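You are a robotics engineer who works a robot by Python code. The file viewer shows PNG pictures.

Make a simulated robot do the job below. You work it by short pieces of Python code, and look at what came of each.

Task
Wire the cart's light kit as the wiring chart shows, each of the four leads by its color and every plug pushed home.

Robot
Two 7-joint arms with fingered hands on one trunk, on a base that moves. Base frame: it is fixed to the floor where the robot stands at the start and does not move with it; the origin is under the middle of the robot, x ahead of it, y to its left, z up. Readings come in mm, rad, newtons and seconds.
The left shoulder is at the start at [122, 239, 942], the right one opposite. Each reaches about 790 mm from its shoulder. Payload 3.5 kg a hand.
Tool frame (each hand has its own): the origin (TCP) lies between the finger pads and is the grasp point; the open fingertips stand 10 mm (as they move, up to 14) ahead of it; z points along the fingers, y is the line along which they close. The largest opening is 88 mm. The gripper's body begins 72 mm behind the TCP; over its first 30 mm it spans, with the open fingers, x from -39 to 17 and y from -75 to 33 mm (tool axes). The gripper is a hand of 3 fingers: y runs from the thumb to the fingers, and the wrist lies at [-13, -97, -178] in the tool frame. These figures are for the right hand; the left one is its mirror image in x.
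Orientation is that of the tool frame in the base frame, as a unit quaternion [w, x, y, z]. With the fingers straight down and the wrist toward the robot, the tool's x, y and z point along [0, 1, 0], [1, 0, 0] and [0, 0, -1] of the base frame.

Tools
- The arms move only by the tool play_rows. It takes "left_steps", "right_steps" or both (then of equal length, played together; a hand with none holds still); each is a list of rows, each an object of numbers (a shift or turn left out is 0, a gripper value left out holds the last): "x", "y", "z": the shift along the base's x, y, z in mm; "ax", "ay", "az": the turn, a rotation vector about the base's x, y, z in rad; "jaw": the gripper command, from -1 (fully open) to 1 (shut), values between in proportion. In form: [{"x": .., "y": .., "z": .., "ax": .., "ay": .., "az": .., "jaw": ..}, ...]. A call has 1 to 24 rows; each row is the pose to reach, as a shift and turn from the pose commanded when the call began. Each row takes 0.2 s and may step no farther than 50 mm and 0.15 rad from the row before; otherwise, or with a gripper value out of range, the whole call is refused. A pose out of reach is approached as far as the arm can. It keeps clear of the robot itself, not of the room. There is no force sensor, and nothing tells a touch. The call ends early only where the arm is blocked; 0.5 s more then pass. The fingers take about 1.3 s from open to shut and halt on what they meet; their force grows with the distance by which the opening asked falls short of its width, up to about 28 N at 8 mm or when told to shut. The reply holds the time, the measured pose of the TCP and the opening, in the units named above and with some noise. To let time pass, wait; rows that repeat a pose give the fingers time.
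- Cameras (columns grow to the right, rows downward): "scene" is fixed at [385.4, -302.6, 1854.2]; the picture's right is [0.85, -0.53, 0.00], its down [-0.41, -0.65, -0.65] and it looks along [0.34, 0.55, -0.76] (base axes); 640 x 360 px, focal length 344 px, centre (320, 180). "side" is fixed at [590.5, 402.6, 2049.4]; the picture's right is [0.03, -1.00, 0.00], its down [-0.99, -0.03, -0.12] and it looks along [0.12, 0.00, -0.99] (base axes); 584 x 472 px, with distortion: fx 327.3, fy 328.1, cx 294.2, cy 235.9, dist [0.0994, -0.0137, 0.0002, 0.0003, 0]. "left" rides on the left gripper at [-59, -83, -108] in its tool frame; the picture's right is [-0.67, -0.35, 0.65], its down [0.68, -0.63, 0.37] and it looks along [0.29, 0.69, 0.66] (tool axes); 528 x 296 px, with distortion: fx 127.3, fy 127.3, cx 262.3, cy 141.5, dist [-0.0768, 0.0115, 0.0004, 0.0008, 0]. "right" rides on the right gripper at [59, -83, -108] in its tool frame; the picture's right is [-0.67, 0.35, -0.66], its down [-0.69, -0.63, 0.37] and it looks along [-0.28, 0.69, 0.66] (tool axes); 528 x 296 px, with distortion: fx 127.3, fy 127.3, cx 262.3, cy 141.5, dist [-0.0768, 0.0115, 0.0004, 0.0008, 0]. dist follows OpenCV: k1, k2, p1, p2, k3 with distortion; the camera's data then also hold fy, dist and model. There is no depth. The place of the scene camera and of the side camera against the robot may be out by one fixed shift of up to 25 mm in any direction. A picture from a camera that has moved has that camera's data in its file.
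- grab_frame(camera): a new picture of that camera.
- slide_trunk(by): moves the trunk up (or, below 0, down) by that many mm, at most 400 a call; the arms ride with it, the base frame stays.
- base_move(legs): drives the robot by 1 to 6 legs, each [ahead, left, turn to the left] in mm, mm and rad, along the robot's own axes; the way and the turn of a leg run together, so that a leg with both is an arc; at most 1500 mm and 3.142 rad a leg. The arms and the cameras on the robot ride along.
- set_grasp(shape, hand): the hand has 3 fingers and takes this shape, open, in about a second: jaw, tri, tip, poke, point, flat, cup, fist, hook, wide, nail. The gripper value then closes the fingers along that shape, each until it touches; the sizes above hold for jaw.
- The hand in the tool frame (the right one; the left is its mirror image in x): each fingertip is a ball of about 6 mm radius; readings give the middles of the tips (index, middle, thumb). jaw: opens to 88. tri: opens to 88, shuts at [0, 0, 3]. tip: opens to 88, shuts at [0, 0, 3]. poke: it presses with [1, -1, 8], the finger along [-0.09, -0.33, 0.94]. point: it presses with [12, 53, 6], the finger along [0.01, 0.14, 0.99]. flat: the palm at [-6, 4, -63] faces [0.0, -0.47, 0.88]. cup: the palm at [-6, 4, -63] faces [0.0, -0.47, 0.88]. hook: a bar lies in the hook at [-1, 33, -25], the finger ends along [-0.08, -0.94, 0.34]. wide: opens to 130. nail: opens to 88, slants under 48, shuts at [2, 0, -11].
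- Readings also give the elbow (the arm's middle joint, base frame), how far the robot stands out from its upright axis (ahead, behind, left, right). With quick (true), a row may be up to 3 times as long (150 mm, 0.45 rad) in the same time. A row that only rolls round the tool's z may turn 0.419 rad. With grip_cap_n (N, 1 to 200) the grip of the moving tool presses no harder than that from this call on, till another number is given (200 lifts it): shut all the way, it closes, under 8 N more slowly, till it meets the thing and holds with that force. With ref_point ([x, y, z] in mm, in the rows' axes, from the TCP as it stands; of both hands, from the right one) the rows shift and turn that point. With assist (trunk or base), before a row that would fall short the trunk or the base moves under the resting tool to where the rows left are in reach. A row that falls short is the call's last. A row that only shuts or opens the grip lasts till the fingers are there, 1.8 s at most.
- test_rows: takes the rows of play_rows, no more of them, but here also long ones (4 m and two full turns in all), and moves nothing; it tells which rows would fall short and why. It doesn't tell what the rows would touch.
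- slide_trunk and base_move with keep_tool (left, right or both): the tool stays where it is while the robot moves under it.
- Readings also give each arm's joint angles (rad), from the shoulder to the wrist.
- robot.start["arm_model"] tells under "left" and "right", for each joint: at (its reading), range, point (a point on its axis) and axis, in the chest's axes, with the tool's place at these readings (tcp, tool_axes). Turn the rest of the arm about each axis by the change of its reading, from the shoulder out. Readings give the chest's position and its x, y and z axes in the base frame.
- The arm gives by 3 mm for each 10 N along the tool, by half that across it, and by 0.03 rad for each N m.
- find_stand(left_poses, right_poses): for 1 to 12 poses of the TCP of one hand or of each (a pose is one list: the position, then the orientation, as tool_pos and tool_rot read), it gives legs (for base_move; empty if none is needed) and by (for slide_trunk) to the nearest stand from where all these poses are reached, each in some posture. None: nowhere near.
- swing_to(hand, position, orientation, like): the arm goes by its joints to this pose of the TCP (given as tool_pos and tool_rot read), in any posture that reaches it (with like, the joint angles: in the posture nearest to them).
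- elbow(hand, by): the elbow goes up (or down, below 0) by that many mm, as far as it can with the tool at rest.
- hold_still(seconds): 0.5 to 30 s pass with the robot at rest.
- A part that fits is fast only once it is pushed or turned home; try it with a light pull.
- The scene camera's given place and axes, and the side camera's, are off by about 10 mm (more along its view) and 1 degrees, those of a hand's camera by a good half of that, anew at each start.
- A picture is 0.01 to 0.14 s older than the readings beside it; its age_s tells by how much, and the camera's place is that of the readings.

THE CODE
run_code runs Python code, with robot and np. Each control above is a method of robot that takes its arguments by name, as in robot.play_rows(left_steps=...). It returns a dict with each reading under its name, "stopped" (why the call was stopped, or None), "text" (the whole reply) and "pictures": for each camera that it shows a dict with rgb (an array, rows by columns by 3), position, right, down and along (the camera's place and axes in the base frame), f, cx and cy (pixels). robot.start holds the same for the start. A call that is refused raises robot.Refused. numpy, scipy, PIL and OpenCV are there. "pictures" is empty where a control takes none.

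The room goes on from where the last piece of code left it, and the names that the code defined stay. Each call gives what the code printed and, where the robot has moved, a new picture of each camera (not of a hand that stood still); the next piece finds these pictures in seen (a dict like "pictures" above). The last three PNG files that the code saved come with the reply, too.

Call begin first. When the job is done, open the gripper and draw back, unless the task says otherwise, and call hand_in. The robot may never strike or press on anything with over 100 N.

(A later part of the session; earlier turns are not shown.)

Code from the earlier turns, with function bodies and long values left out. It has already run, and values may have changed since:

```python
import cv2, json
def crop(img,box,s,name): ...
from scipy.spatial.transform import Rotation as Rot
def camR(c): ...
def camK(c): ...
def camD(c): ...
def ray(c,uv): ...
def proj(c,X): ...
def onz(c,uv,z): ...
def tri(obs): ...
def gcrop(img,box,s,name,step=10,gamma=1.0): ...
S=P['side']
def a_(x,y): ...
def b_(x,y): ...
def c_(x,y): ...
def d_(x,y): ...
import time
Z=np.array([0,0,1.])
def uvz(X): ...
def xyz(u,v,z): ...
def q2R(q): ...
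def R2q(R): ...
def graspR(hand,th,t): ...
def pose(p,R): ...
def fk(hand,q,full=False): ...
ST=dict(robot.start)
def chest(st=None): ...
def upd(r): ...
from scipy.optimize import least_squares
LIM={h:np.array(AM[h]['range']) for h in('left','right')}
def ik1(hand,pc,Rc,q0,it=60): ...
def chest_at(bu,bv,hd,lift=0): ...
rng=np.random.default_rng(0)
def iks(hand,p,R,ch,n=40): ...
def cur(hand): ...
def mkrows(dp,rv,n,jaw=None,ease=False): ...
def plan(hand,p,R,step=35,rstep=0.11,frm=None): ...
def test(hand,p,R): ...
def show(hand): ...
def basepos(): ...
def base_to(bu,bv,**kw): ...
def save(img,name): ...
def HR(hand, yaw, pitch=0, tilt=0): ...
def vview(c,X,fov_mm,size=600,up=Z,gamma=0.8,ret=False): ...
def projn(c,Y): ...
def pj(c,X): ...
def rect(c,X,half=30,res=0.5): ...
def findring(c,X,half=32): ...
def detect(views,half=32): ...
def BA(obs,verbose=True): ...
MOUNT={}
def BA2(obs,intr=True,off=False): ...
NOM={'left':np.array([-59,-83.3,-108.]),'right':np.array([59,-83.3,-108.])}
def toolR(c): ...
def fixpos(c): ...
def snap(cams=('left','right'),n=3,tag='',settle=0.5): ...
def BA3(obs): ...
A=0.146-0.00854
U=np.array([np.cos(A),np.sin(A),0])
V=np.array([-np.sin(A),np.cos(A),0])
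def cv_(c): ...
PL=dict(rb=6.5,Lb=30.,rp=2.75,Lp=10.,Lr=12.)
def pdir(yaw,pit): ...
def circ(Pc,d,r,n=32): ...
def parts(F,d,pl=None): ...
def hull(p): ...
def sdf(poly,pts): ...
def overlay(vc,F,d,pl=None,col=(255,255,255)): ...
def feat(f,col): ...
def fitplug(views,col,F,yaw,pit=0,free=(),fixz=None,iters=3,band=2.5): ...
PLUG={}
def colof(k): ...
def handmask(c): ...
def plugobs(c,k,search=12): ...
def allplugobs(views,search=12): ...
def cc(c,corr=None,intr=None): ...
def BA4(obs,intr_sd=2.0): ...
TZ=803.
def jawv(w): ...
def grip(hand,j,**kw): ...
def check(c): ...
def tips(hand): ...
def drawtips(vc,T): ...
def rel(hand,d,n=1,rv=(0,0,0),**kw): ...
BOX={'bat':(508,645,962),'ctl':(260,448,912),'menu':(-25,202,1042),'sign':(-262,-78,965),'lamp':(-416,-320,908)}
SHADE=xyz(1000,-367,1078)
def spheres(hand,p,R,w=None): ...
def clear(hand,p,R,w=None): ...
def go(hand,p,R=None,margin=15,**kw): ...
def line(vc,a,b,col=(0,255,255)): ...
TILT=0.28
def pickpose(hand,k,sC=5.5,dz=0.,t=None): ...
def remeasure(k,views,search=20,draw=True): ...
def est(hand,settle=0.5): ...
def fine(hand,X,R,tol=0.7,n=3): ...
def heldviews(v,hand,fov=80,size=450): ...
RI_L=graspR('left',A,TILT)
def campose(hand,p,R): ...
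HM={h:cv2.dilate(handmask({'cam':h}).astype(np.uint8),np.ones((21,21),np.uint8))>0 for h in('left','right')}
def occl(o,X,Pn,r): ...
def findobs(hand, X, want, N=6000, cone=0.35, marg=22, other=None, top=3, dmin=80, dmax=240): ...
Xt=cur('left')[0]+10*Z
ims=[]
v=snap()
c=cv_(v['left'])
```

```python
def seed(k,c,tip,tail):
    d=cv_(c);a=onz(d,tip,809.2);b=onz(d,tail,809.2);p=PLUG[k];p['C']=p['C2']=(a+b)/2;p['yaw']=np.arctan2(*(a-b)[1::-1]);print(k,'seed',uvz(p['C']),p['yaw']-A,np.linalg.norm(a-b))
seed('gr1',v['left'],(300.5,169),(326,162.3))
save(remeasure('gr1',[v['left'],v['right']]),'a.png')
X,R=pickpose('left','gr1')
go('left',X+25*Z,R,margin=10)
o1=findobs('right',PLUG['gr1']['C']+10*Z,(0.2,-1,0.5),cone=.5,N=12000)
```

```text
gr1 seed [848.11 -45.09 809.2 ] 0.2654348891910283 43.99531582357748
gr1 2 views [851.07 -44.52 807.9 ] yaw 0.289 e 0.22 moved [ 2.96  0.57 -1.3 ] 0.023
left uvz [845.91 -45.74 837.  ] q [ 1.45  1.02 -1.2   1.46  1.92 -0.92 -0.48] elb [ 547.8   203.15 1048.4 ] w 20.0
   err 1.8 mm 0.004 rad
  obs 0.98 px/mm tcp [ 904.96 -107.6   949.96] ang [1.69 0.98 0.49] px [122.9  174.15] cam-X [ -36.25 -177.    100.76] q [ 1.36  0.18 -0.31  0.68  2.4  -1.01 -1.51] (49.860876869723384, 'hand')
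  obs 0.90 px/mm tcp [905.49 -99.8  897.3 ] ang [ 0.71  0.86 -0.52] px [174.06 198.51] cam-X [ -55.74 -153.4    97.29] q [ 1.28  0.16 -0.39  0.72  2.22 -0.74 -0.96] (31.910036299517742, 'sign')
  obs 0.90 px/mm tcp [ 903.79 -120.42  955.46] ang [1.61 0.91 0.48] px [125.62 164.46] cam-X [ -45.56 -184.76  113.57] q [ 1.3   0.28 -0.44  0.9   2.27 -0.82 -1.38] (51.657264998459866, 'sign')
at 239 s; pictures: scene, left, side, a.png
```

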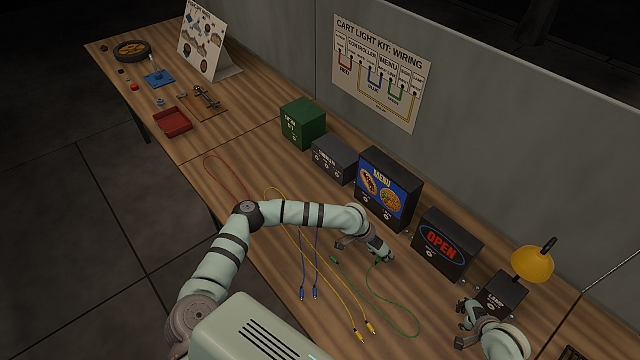

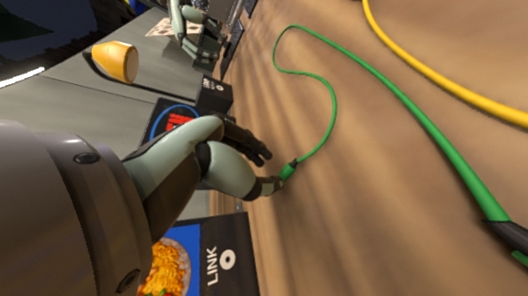

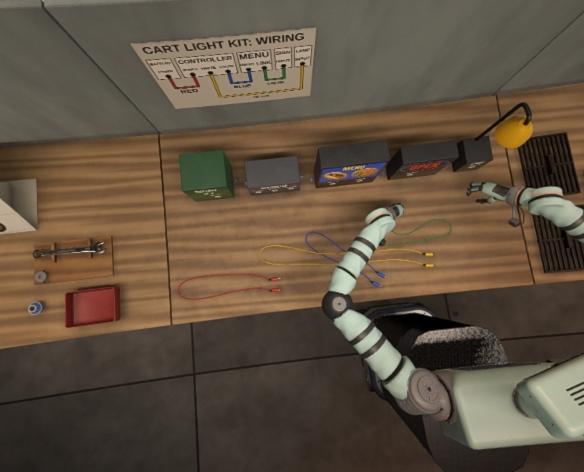

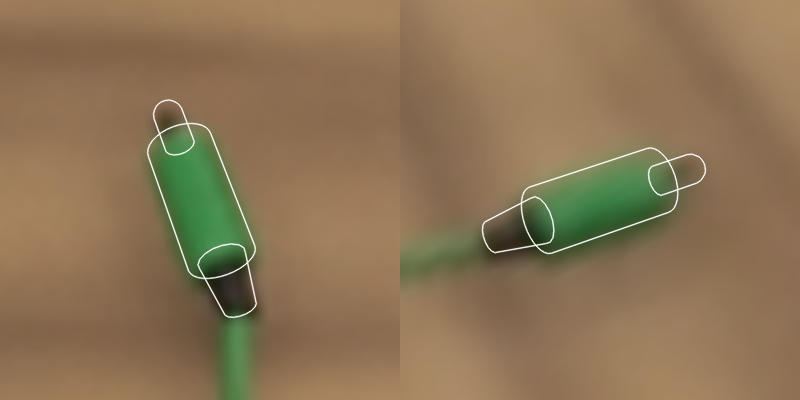

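```python
go('right',xyz(890,-135,935),HR('right',1.5,0.9,0.45))
X,R=pickpose('left','gr1',sC=4.5)
p,_=fine('left',X+12*Z,R)
rel('left',X-1*Z-p,3);p,_=est('left');print(uvz(p-X))
for i in range(2): rel('left',-1.5*Z,1);p,_=est('left');print(uvz(p-X),np.array([uvz(t)[2] for t in tips('left')]))
v0=snap(settle=0)
grip('left',1.0,grip_cap_n=5);p,_=est('left',0.5);print(uvz(p-X),ST['left_grip_width'],ST['left_fingertips'])
seq=[v0,snap(settle=0)]
rel('left',14*Z,3)
for i in range(4):
    seq.append(snap(settle=0.5 if i==0 else 4));print(ST['time'],ST['left_grip_width'],ST['left_fingertips'])
def strip(seq,hand,fov=60,size=240):
    rows=[]
    for h in seq[0]:
        rows.append(np.hstack([vview(cv_(w[h]),np.array(w[h]['st'][hand+'_tool_pos'])+q2R(w[h]['st'][hand+'_tool_rot'])@[0,0,4],fov,size,gamma=.7) for w in seq]))
    return np.vstack(rows)
save(strip(seq,'left'),'a.png')
```

```text
right uvz [ 886.63 -133.05  935.8 ] q [ 1.17  0.35 -0.48  1.18  2.05 -0.64 -1.2 ] elb [ 567.87 -471.36  912.7 ] w 26.9
   err 4.0 mm 0.008 rad
fine 3 [ 0.83  0.38 -0.41] [-0.33  3.19  2.42]
[-1.02 -0.72 -1.29]
[-0.87 -0.68 -1.72] [807.12 811.13 808.2 ]
[-0.1  -1.13 -1.43] [806.7  811.14 808.19]
left w 5.6 [[-4.6, 10.4, 3.9], [9.9, 8.6, 3.8], [0.0, -9.7, 2.6]]
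[ 0.4  -2.18 -1.53] 4.9 [[-4.6, 10.4, 3.9], [9.9, 8.6, 3.8], [0.0, -9.7, 2.6]]
254.0 5.6 [[-5.9, 8.7, 4.6], [9.2, 9.5, 2.9], [-0.6, -10.4, 2.5]]
258.0 4.9 [[-4.9, 9.8, 4.0], [8.3, 8.4, 3.7], [-1.2, -10.0, 2.7]]
262.0 4.9 [[-4.9, 9.8, 4.0], [8.3, 8.4, 3.7], [0.1, -10.3, 3.3]]
266.0 3.1 [[-6.6, 9.8, 3.6], [8.3, 8.4, 3.7], [-1.1, -11.3, 3.2]]
at 266 s; pictures: scene, right, left, side, a.png
```

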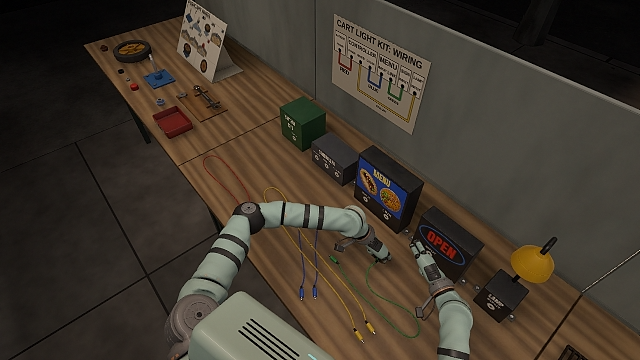

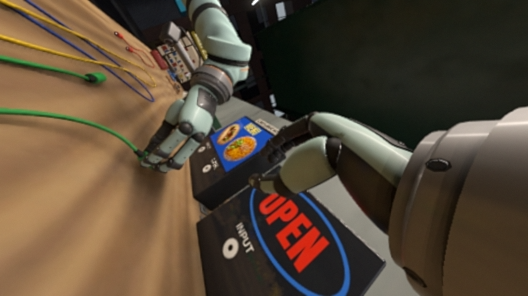

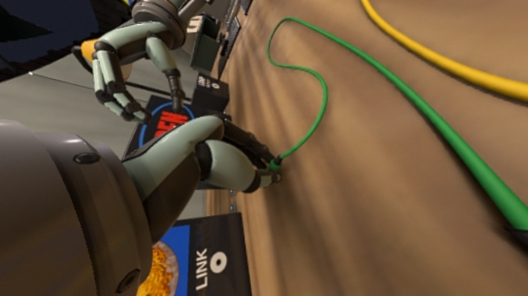

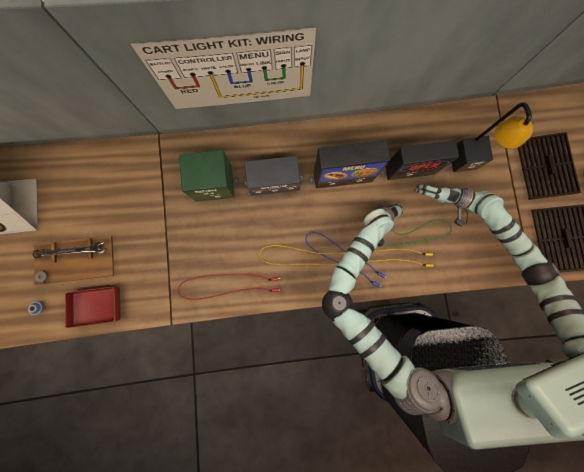

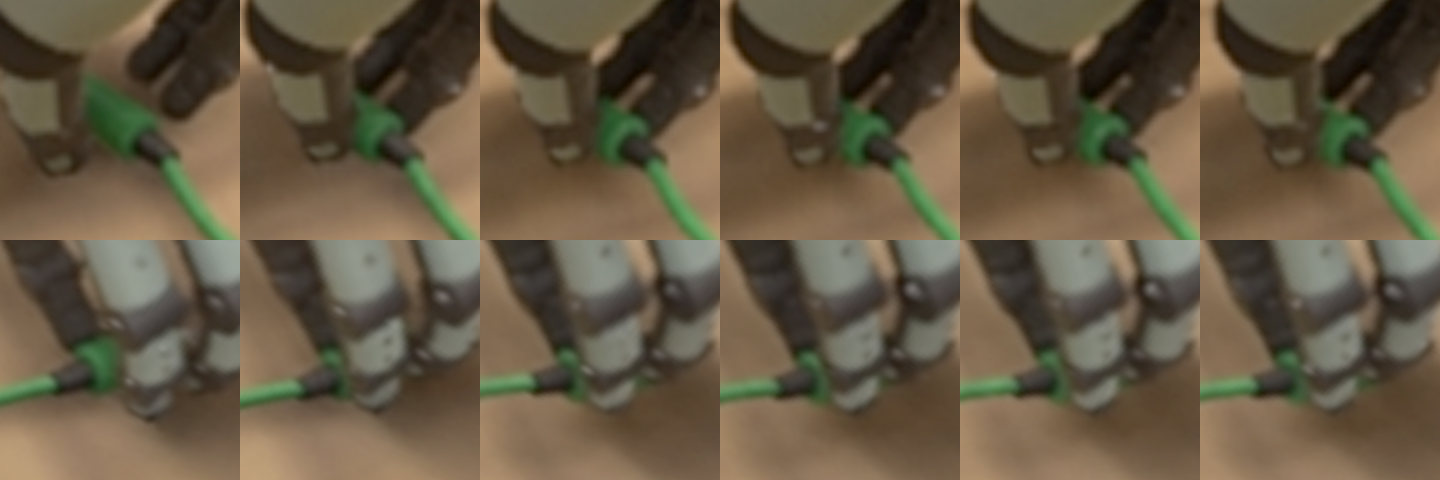

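```python
def HR2(hand,az,el,roll):
    # hand axis (wrist to fingers) has inward azimuth az and dips by el; roll about that axis
    s=1 if hand=='right' else -1;ax=np.array([0,0.472,0.8815]);base=np.arctan2(.8815,.472)
    return HR(hand,az,base-el,0)@Rot.from_rotvec(s*roll*ax/np.linalg.norm(ax)).as_matrix()
def sph_clear(hand,p,R,Q,s):
    Pn,r=spheres(hand,p,R);return (np.linalg.norm(Pn[:,None]-Q[None],axis=2)-r[:,None]-s[None]).min()
def clear_static(hand,p,R):
    Pn,r=spheres(hand,p,R);u=Pn@U;v=Pn@V;z=Pn[:,2];m=min((z-TZ-r).min()-8,(np.linalg.norm(Pn-SHADE,axis=1)-72-r).min())
    for k,(a,b,t) in BOX.items(): m=min(m,(np.sqrt(np.maximum(970-u,0)**2+np.maximum(np.maximum(a-v,v-b),0)**2+np.maximum(z-t,0)**2)-r).min())
    return m
def findobs2(hand,Xs,oposes,want,cone=0.4,N=20000,marg=22,top=3,dmin=80,dmax=260,ch=None,cable=True):
    o='left' if hand=='right' else 'right';want=xyz(*want);want/=np.linalg.norm(want);out=[];X=Xs[0]
    SS=[spheres(o,p,R) for p,R in oposes];Q=np.vstack([a for a,b in SS]);s=np.concatenate([b for a,b in SS])
    if cable:
        cb=np.array([p-U*t-Z*min(t*.4,40) for p,R in oposes for t in(20,50,80)]);Q=np.vstack([Q,cb]);s=np.r_[s,np.full(len(cb),8.)]
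    for i in range(N):
        w=want+rng.normal(size=3)*cone*.6;w/=np.linalg.norm(w)
        if w@want<np.cos(cone): continue
        cp_=X+w*rng.uniform(dmin,dmax)
        if cp_@U>935 or cp_[2]<850: continue
        ang=(rng.uniform(0,2.4),rng.uniform(-0.1,1.4),rng.uniform(-3.3,1.5));R=HR2(hand,*ang);p=cp_-R@NOM[hand]
        Y=MOUNT[hand][1]@R.T@(X-cp_)
        if Y[2]<0.45*np.linalg.norm(Y): continue
        if clear_static(hand,p,R)<marg or sph_clear(hand,p,R,Q,s)<marg: continue
        c=campose(hand,p,R);qs=pj(c,np.array(Xs));ok=True
        for q in qs:
            if not(35<q[0]<493 and 22<q[1]<274) or HM[hand][int(q[1]),int(q[0])]: ok=False
        if not ok or min(occl(cp_,x,*sp) for x,sp in zip(Xs,SS))<3: continue
        q=qs[0];a=np.cross(w,Z);a/=np.linalg.norm(a);b=np.cross(w,a);sv=np.linalg.svd(np.c_[pj(c,X+a)-q,pj(c,X+b)-q])[1]
        out.append((sv[0]**.25*sv[1]**.75,p,R,ang,q,cp_))
    out.sort(key=lambda a:-a[0]);res=[];cp,cR=ch or chest();print(len(out),'candidates')
    for sc,p,R,ang,q,cp_ in out[:150]:
        qq,ok=ik1(hand,cR.T@(p-cp),cR.T@R,[1.6,0.8,-1.15,1.3,1.8,-0.9,np.clip(1.2-ang[0]-ang[2],-2.5,2.5)])
        if ok and qq[3]>0.6 and min((qq-LIM[hand][:,0]).min(),(LIM[hand][:,1]-qq).min())>0.15 and qq[5]<-0.35:
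            el=cR@fk(hand,qq,True)[2][3]+cp
            if el[2]>950:
                res.append((p,R,ang));print('  obs %.2f px/mm'%sc,'tcp',uvz(p),'ang',np.array(ang),'px',q,'cam-X',uvz(cp_-X),'q',qq)
                if len(res)>=top: break
    return res
pa=xyz(928,-146,849);pb=xyz(880,-146,849)
t0=time.time()
o1=findobs2('right',[pa+26*U-5*Z,pb+26*U-5*Z],[(pa,RI_L),(pb,RI_L),(pa+22*U,RI_L)],(-0.2,-1,0.3),N=60000,top=4);print(time.time()-t0)
o2=findobs2('right',[pa+26*U-5*Z,pb+26*U-5*Z],[(pa,RI_L),(pb,RI_L),(pa+22*U,RI_L)],(-0.1,-0.6,1),N=60000,top=4)
```

```text
275 candidates
  obs 1.07 px/mm tcp [ 825.06 -327.3   857.34] ang [ 1.67  1.21 -3.24] px [ 63.29 159.19] cam-X [ -70.78 -196.55  149.24] q [ 1.65  0.88 -1.36  1.26  2.25 -1.57  2.56]
  obs 1.03 px/mm tcp [ 773.98 -252.05  878.77] ang [ 1.82  0.67 -2.6 ] px [ 77.34 135.85] cam-X [ -91.75 -199.35  109.52] q [ 1.53  0.9  -1.29  1.34  2.69 -1.4   2.79]
  obs 0.86 px/mm tcp [ 807.88 -214.93  956.17] ang [ 1.72  0.3  -1.38] px [124.88 227.31] cam-X [-113.96 -212.66   92.4 ] q [ 1.27  0.53 -0.45  1.09  2.65 -1.79 -2.  ]
  obs 0.83 px/mm tcp [ 845.58 -216.83  964.89] ang [ 1.66  0.16 -1.57] px [127.17 170.54] cam-X [ -74.21 -210.58   83.69] q [ 1.31  0.45 -0.34  0.87  2.66 -1.84 -2.28]
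13.740251779556274
87 candidates
  obs 1.32 px/mm tcp [ 843.52 -256.36  857.29] ang [ 2.23  1.32 -2.47] px [ 89.1  176.61] cam-X [ -30.84 -114.82  138.68] q [ 1.83  0.48 -1.58  0.74  2.54 -1.84  2.77]
  obs 1.09 px/mm tcp [ 823.99 -307.7   879.14] ang [ 2.06  1.17 -2.62] px [ 70.94 182.15] cam-X [ -45.99 -186.88  155.1 ] q [ 1.78  0.76 -1.51  1.03  2.59 -1.78  2.75]
  obs 0.89 px/mm tcp [ 910.99 -333.24  907.27] ang [0.08 1.22 1.22] px [108.18 206.99] cam-X [ -48.16 -146.16  205.99] q [ 1.76  0.75 -1.34  1.14  1.75 -1.59  2.46]
  obs 0.81 px/mm tcp [ 835.46 -260.54  875.38] ang [ 1.72  1.   -2.97] px [136.68 146.94] cam-X [ -47.79 -167.33  150.93] q [ 1.66  0.75 -1.31  1.09  2.43 -1.55  2.68]
at 266 s; pictures: none, as the robot has not moved
```

```python
go('right',xyz(830,-280,960),HR('right',1.5,0.7,0.3))
upd(robot.elbow(hand='right',by=80));show('right')
go('left',xyz(835,-100,862),RI_L,step=15,rstep=.06,margin=5)
v=snap(('left',));seq=[{'left':seq[-1]['left']},v];save(strip(seq,'left',60,400),'a.png')
p,R=cur('left');Xt=p+24*U-5*Z
o1=findobs2('right',[Xt],[(p,R)],(0.1,-1,0.2),N=30000,top=4,cone=.3,dmax=200)
o2=findobs2('right',[Xt],[(p,R)],(0.2,-0.6,1),N=30000,top=4,cone=.3,dmax=200)
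```

```text
right uvz [ 830.05 -283.72  962.9 ] q [ 1.09  0.85 -0.51  1.52  2.27 -0.92 -0.86] elb [ 534.94 -611.57  955.6 ] w 26.9
   err 4.7 mm 0.002 rad
right uvz [ 830.56 -283.69  963.  ] q [ 1.35  1.08 -1.02  1.53  2.8  -0.64 -1.31] elb [ 540.2  -639.25 1038.7 ] w 26.9
left uvz [ 836.44 -101.78  861.9 ] q [ 1.5   0.9  -1.15  1.38  2.13 -1.1  -0.71] elb [ 571.35  175.57 1047.  ] w 4.0
   err 2.3 mm 0.007 rad
197 candidates
  obs 1.36 px/mm tcp [ 745.58 -164.4   871.06] ang [ 2.23  0.74 -1.53] px [154.37 273.03] cam-X [ -13.31 -160.82   60.29] q [ 1.44  0.34 -0.71  0.93  2.65 -2.28 -2.11]
  obs 0.95 px/mm tcp [ 915.97 -143.41  978.52] ang [ 1.33  0.08 -0.9 ] px [156.09  99.54] cam-X [   3.43 -171.9    72.61] q [ 1.44  0.27 -0.34  0.63  2.46 -1.28 -1.95]
314 candidates
  obs 1.59 px/mm tcp [ 895.62 -253.63  866.26] ang [0.05 1.35 0.87] px [ 82.96 239.01] cam-X [ 32.9  -96.73 147.34] q [ 1.82  0.48 -1.48  0.87  1.88 -1.55  2.12]
  obs 1.57 px/mm tcp [ 903.07 -225.82  851.02] ang [0.16 1.25 1.02] px [120.91 249.41] cam-X [ 28.99 -75.51 133.91] q [ 1.76  0.43 -1.39  0.89  1.69 -1.48  2.21]
  obs 1.55 px/mm tcp [ 902.61 -247.96  859.9 ] ang [0.29 1.11 0.97] px [ 84.43 218.72] cam-X [   0.18 -104.5   139.32] q [ 1.69  0.62 -1.35  1.18  1.48 -1.33  2.13]
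  obs 1.42 px/mm tcp [ 979.27 -152.14 1002.62] ang [ 0.73  0.42 -0.84] px [94.03 30.47] cam-X [  -5.3  -132.05  147.33] q [ 1.7   0.45 -1.01  0.83  1.79 -0.55 -0.98]
at 271 s; pictures: scene, right, left, side, a.png
```

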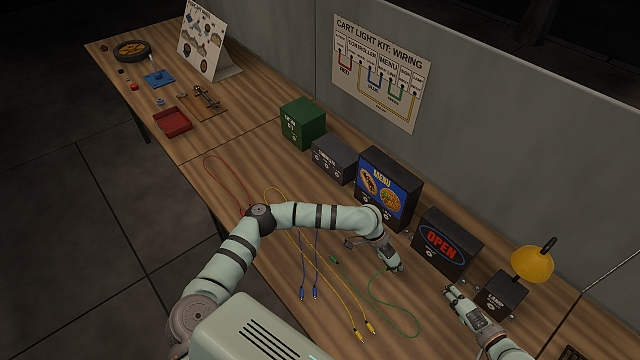

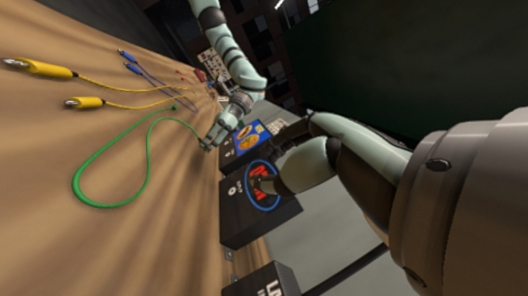

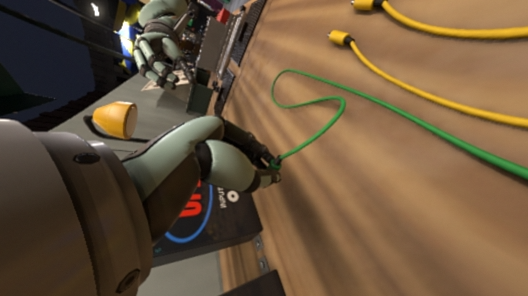

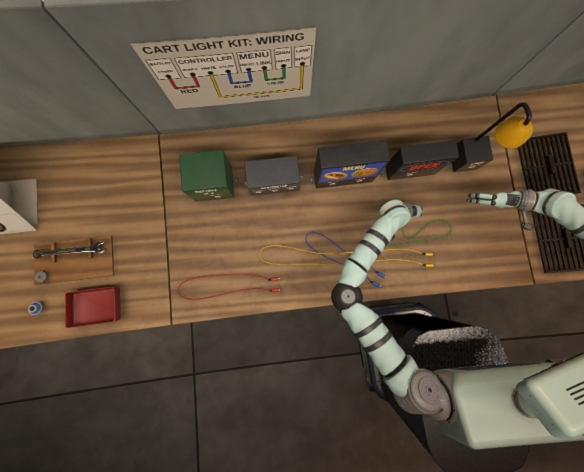

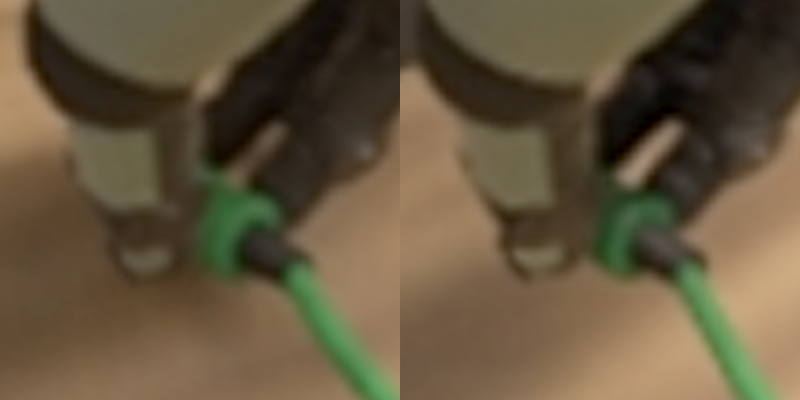

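```python
go('right',xyz(905,-150,970),HR2('right',1.33,0.08,-0.9))
v=snap()
p,R=cur('left');print(ST['left_grip_width'],ST['left_fingertips'])
d=pdir(A,0);F=p+17*U-3*Z
save(np.hstack([overlay(vview(cv_(v[h]),p+5*U-3*Z,80,600,ret=True,gamma=.7),F,d,col=(255,255,0)) for h in v]),'a.png')
```

```text
right uvz [ 904.36 -147.21  967.  ] q [ 1.36  0.34 -0.43  0.81  2.5  -1.2  -1.93] elb [ 595.   -451.09  965.9 ] w 26.9
   err 4.1 mm 0.003 rad
4.0 [[-5.7, 10.1, 4.0], [8.3, 8.4, 3.7], [-0.3, -10.1, 2.6]]
at 274 s; pictures: scene, right, side, a.png
```

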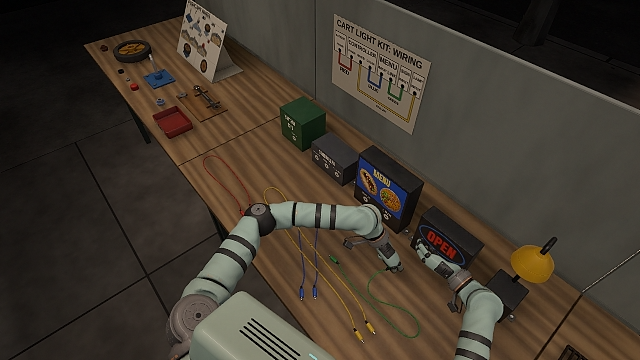

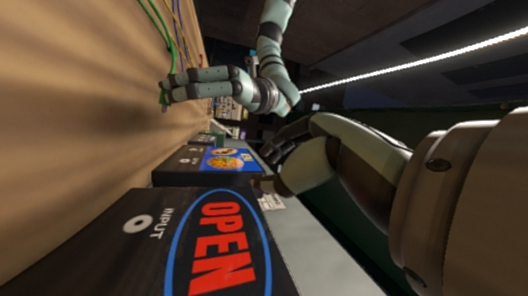

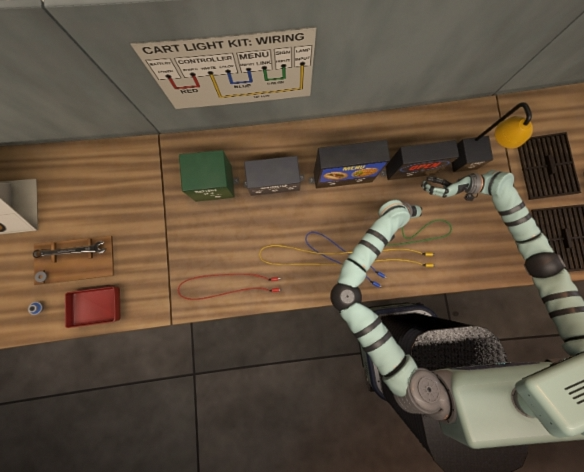

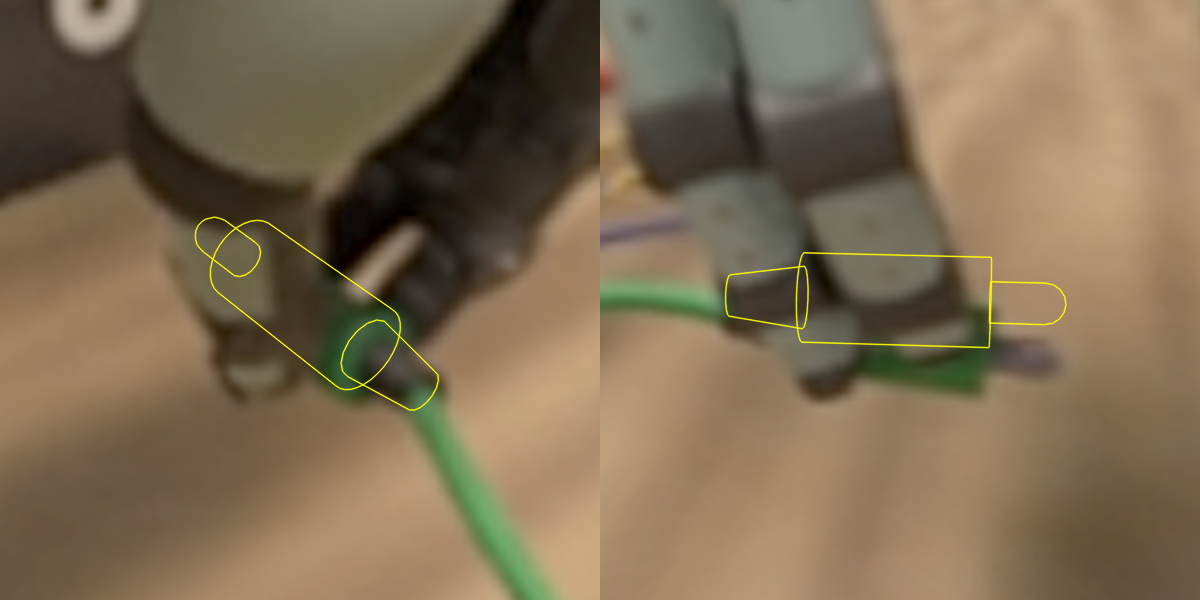

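```python
p,R=est('left',0);rel('left',(813.5-p[2])*Z,4,grip_cap_n=3)
rel('left',-1.5*Z,1)
grip('left',jawv(20));p,R=est('left');print(uvz(p))
v=snap(settle=0)
PLUG['gr1']['C']=PLUG['gr1']['C2']=p+4.5*U;PLUG['gr1']['yaw']=A
F=p+17*U;F[2]=807.8
save(np.hstack([overlay(vview(cv_(v[h]),p+5*U-3*Z,80,600,ret=True,gamma=.7),F,U,col=(255,255,0)) for h in v]),'a.png')
```

```text
left w 22.7 [[-4.7, 17.4, 3.2], [9.6, 16.0, 4.1], [-0.3, -16.9, 1.6]]
[834.31 -99.86 812.94]
at 278 s; pictures: scene, left, side, a.png
```

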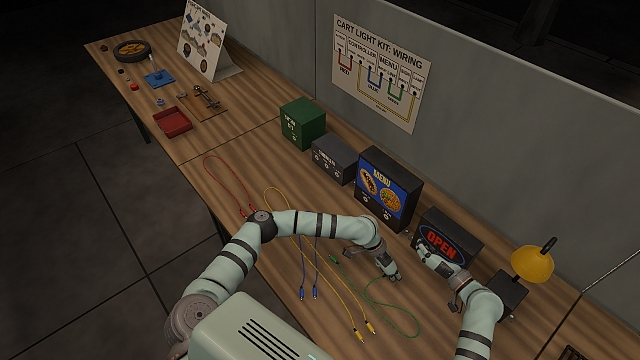

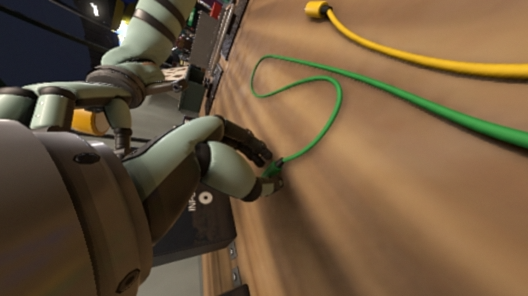

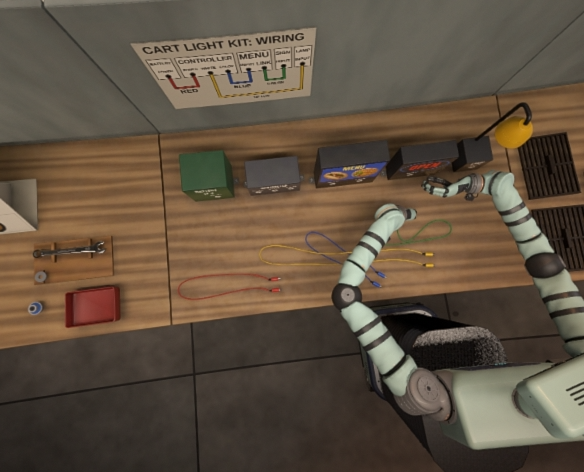

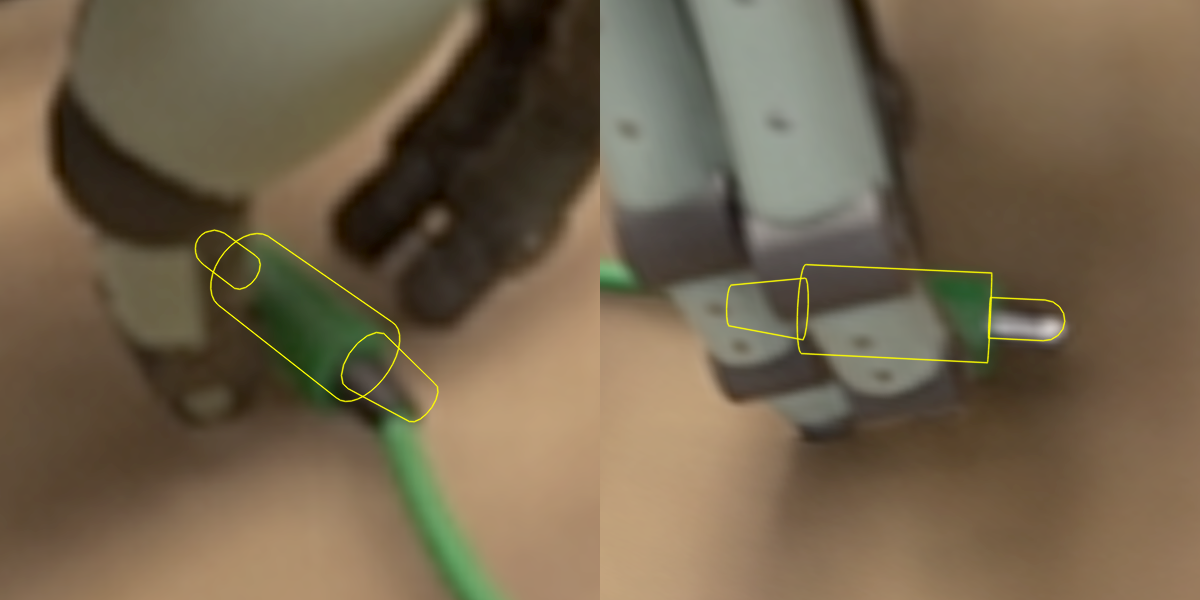

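```python
PL.update(rb=5.7);ZP=808.0
def remeasure(k,views,search=20):
    p=PLUG[k];vs=[];Xs=[]
    for c in views:
        d=cv_(c);o=plugobs(d,k,search)
        if o: vs.append(d);Xs.append(onz(d,o['uv'],ZP))
    if not vs: print('not found');return np.zeros((10,10,3),np.uint8)
    F,yw,pt,pl,e=fitplug(vs,colof(k),np.mean(Xs,0)+12.5*pdir(p['yaw'],0),p['yaw'],fixz=ZP,iters=3)
    Cn=F-12.5*pdir(yw,0);print(k,len(vs),'views',uvz(Cn),'yaw %.3f e %.2f'%(yw-A,e),'moved',uvz(Cn-p['C2']),round(yw-p['yaw'],3))
    p['C']=p['C2']=Cn;p['yaw']=yw
    return np.hstack([overlay(vview(d,Cn,70,400,ret=True),F,pdir(yw,0)) for d in vs])
rel('left',45*Z+10*U+15*V,3)
v=snap()
PLUG['gr1']['C'][2]=ZP;PLUG['gr1']['yaw']=A-0.1
save(remeasure('gr1',[v['left'],v['right']]),'a.png')
```

```text
gr1 2 views [838.79 -99.38 807.62] yaw -0.088 e 0.14 moved [-0.02  0.48 -0.38] 0.012
at 280 s; pictures: scene, left, side, a.png
```

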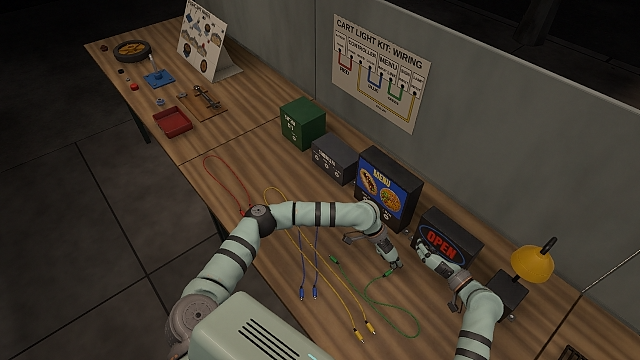

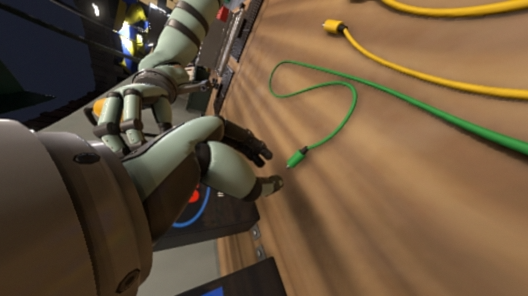

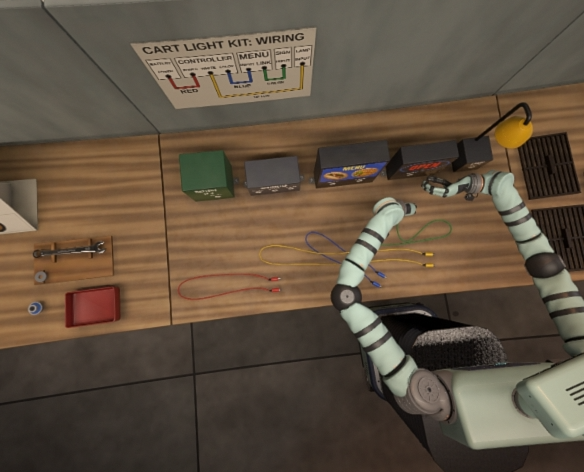

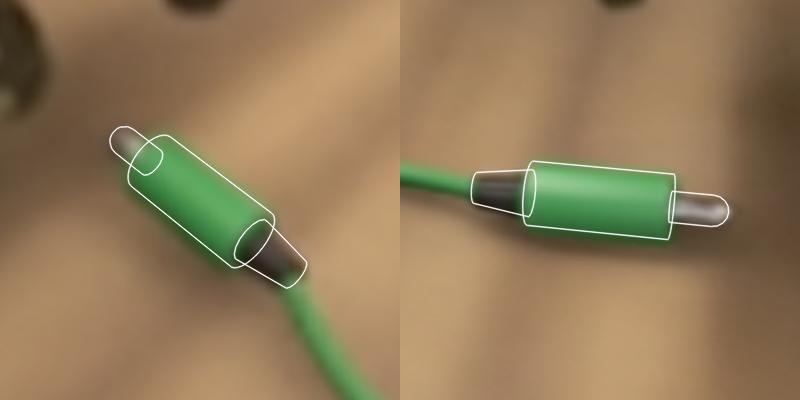

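```python
ZP=807.7
def toolpose(c,hand):
    # best tool pose of `hand` in a set of views taken together
    d=c[hand];R=toolR(d);return d['position']-R@NOM[hand],R
def descend(hand,k,sC=5.0,t=None,zt=-1.3):
    X,R=pickpose(hand,k,sC=sC,t=t)
    go(hand,X+12*Z,R,step=20,margin=3,quiet=True);p,_=fine(hand,X+12*Z,R,n=2)
    rel(hand,X+3*Z-p,2);p,_=est(hand)
    rel(hand,X+zt*Z-p-0.4*Z,2);p,_=est(hand);print('at',uvz(p-X),np.array([uvz(t)[2] for t in tips(hand)]))
    return X,R
X,R=descend('left','gr1')
grip('left',1.0,grip_cap_n=3);va=snap();print(ST['time'],ST['left_grip_width'],ST['left_fingertips'])
rel('left',37*Z,5);vb=snap();print(ST['time'],ST['left_grip_width'],ST['left_fingertips'])
pa,Ra=toolpose(va,'left');d0=pdir(PLUG['gr1']['yaw'],0);F0=PLUG['gr1']['C']+12.5*d0
INH=dict(F=Ra.T@(F0-pa),d=Ra.T@d0);print(INH)
VC={}
def heldpics(sets,hand,fov=64,size=640,cams=None,draw=True):
    rows=[]
    for i,w in enumerate(sets):
        p,R=toolpose(w,hand);F=p+R@INH['F'];d=R@INH['d'];row=[]
        for h in (cams or w):
            vc=vview(cv_(w[h]),F-12.5*d,fov,(size,size*5//8),ret=True,gamma=.7);VC[(i,h)]=(vc,p,R)
            if draw:
                for s in(-35,-25,0,10-2.75):
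                    q=pj(vc,F+s*d);cv2.circle(vc['rgb'],tuple(np.round(q*16).astype(int)),32,(255,255,0),-1,cv2.LINE_AA,4)
                base=vc['rgb'].copy();overlay(vc,F,d,col=(255,255,0));vc['rgb']=cv2.addWeighted(base,.55,vc['rgb'],.45,0)
            row.append(vc['rgb'])
        rows.append(np.hstack(row))
    return np.vstack(rows)
save(heldpics([va,vb],'left'),'a.png')
```

```text
fine 2 [ 0.77 -1.36  0.12] [ 0.56 -0.97 -0.6 ]
at [-0.15  1.62 -1.55] [807.73 810.7  810.36]
left w 8.9 [[-5.2, 7.9, 3.9], [7.9, 8.3, 3.4], [0.6, -13.1, 1.3]]
287.6 7.0 [[-5.9, 8.6, 4.4], [8.6, 7.8, 4.5], [-0.4, -13.4, 3.7]]
289.4 6.6 [[-5.9, 8.6, 4.4], [8.6, 7.8, 4.5], [-0.4, -13.4, 3.7]]
{'F': array([15.32,  1.64,  9.7 ]), 'd': array([ 0.96, -0.  ,  0.27])}
at 289 s; pictures: scene, left, side, a.png
```

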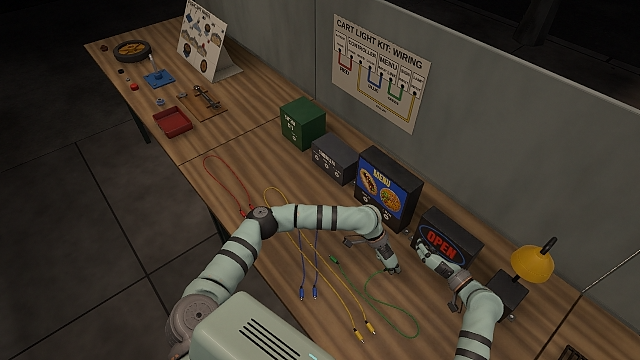

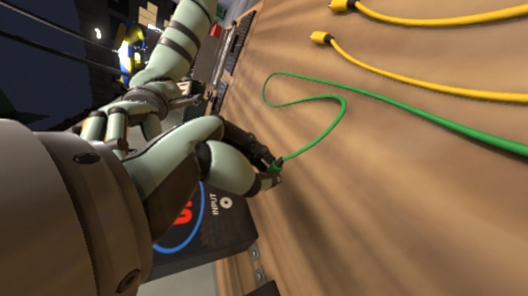

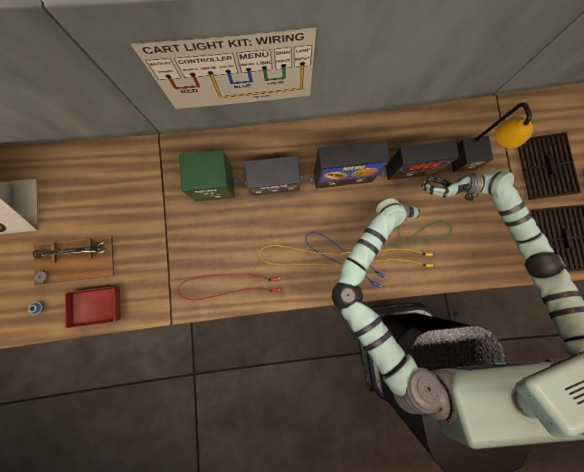

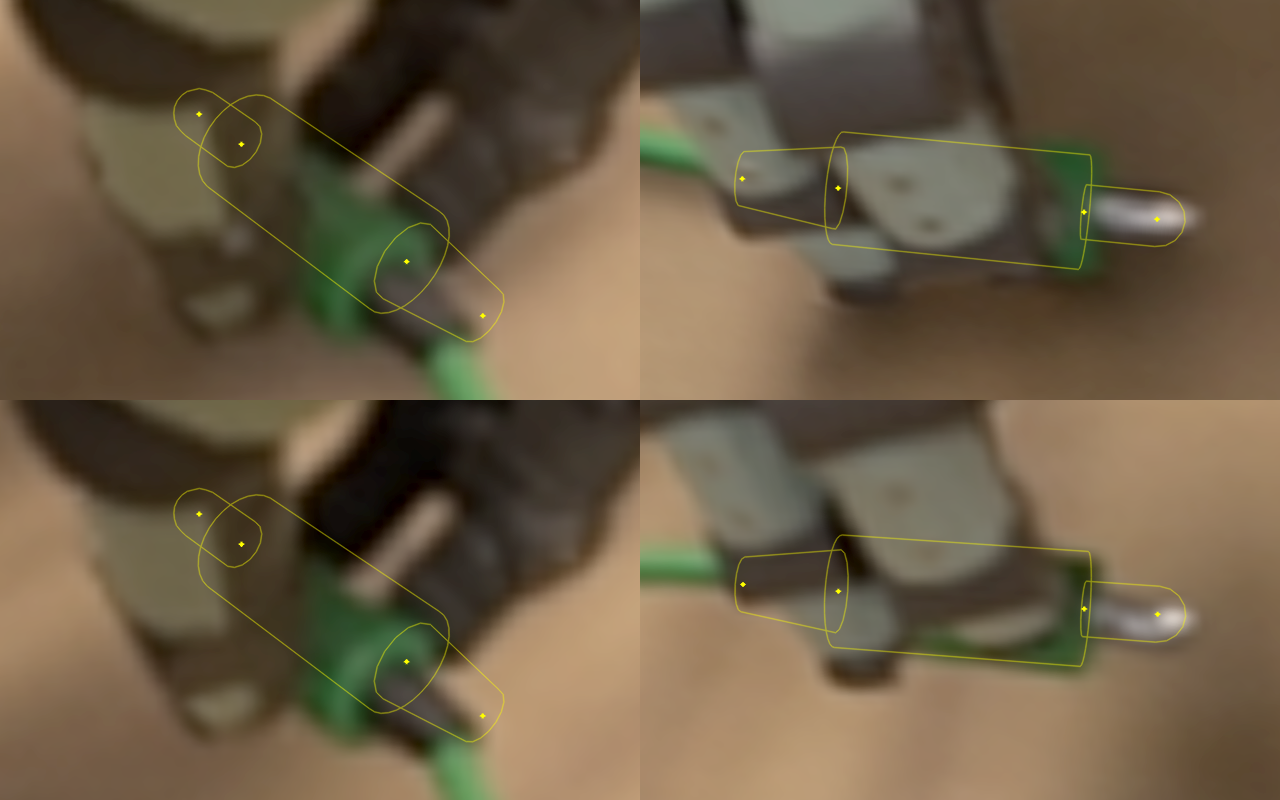

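```python
SPT={'tip':7.25,'root':0,'rear':-25,'end':-35}
def fitheld(picks,table=None,prior=None,psd=(3,.15)):
    d0=INH['d']/np.linalg.norm(INH['d']);e1=np.cross(d0,[0,1,0]);e1/=np.linalg.norm(e1);e2=np.cross(d0,e1);F0=INH['F'].copy()
    def un(x): d=d0+e1*x[3]+e2*x[4];return x[:3],d/np.linalg.norm(d)
    def res(x):
        F,d=un(x);r=[]
        for key,nm,uv,sd in picks:
            vc,p,R=VC[key];X=p+R@(F+SPT[nm]*d);r+=list((pj(vc,X)-uv)*np.linalg.norm(X-vc['position'])/vc['f']/sd)
        if table is not None:
            vc,p,R=VC[table];r+=[((p+R@F)[2]-ZP)/0.6,(R@d)[2]/0.025]
        return np.r_[r,(F-F0)/psd[0],x[3:]/psd[1]]
    s=least_squares(res,np.r_[F0,0,0]);F,d=un(s.x);INH.update(F=F,d=d);cov=np.linalg.inv(s.jac.T@s.jac)
    print('F',F,'d',np.round(d,3).tolist(),'sd',np.sqrt(np.diag(cov)),'res',s.fun)
fitheld([((0,'left'),'end',(452,347),.6),((0,'left'),'rear',(378,283),.6),((0,'right'),'tip',(531,216),.5),((0,'right'),'root',(457,212),.6),
((1,'left'),'end',(455,345),.6),((1,'left'),'rear',(378,280),.6),((1,'right'),'tip',(530,219),.5),((1,'right'),'root',(456,212),.7),((1,'right'),'end',(110,171),1.2)],table=(0,'left'))
save(heldpics([va,vb],'left'),'a.png')
```

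```text
F [15.91 -0.08 10.76] d [0.967, 0.043, 0.253] sd [0.26 0.78 0.38 0.02 0.03] res [-0.43 -1.14 -0.02 -0.37 -0.95  0.37 -0.48 -0.24 -0.9  -0.82 -0.03  0.11 -0.66 -0.77 -0.25 -0.26  0.91  1.44 -1.56  0.92  0.2  -0.57  0.35 -0.15 -0.29]
at 289 s; pictures: a.png
```

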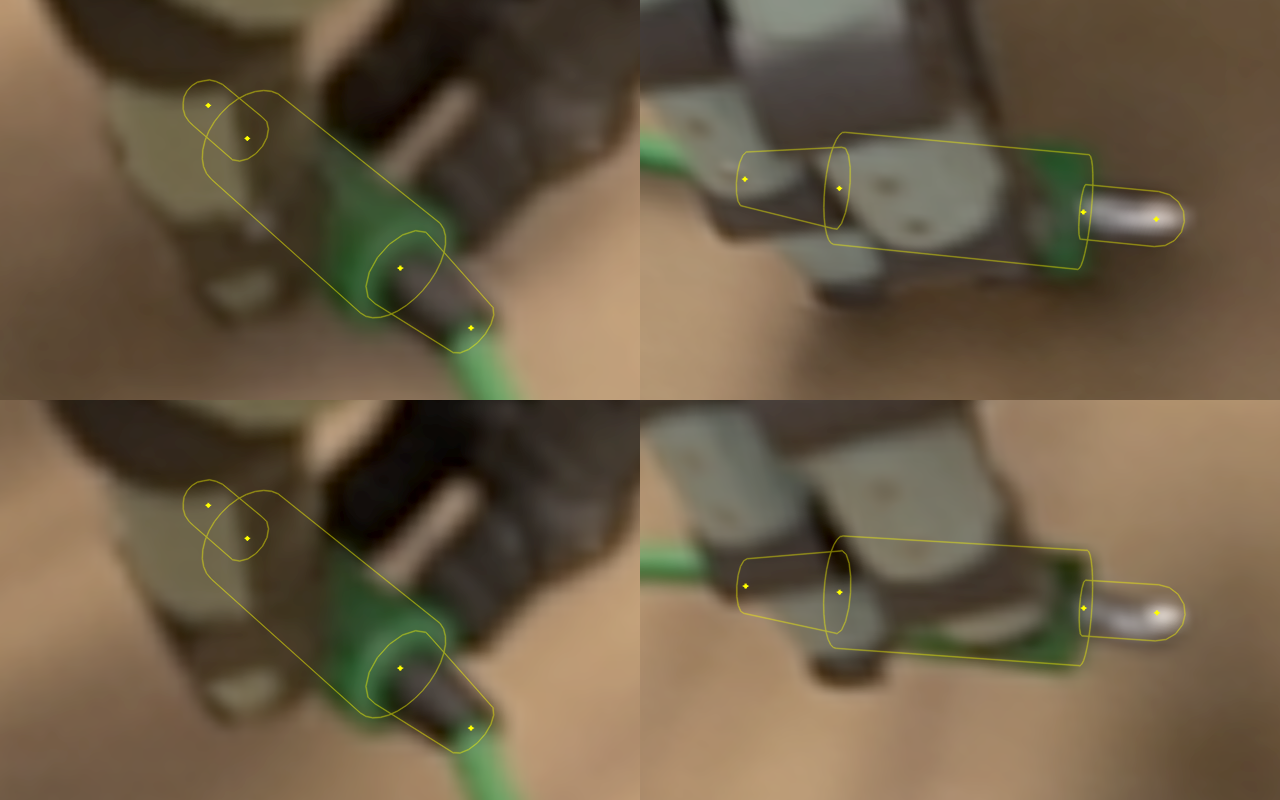

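```python
INH['d']=np.array([0.964,0.07,0.257])
go('left',xyz(795,-130,858),graspR('left',A-0.5,TILT),step=22,rstep=.11,margin=10)
vc_=snap();print(ST['time'],ST['left_grip_width'],ST['left_fingertips'])
save(heldpics([vb,vc_],'left'),'a.png')
```

```text
left uvz [ 794.59 -129.91  858.8 ] q [ 1.48  0.81 -1.09  1.3   2.42 -1.42 -1.1 ] elb [ 578.34  150.98 1034.8 ] w 6.6
   err 0.9 mm 0.007 rad
291.2 6.6 [[-5.9, 8.6, 4.4], [8.6, 7.8, 4.5], [-0.4, -11.2, 2.8]]
at 291 s; pictures: scene, left, side, a.png
```

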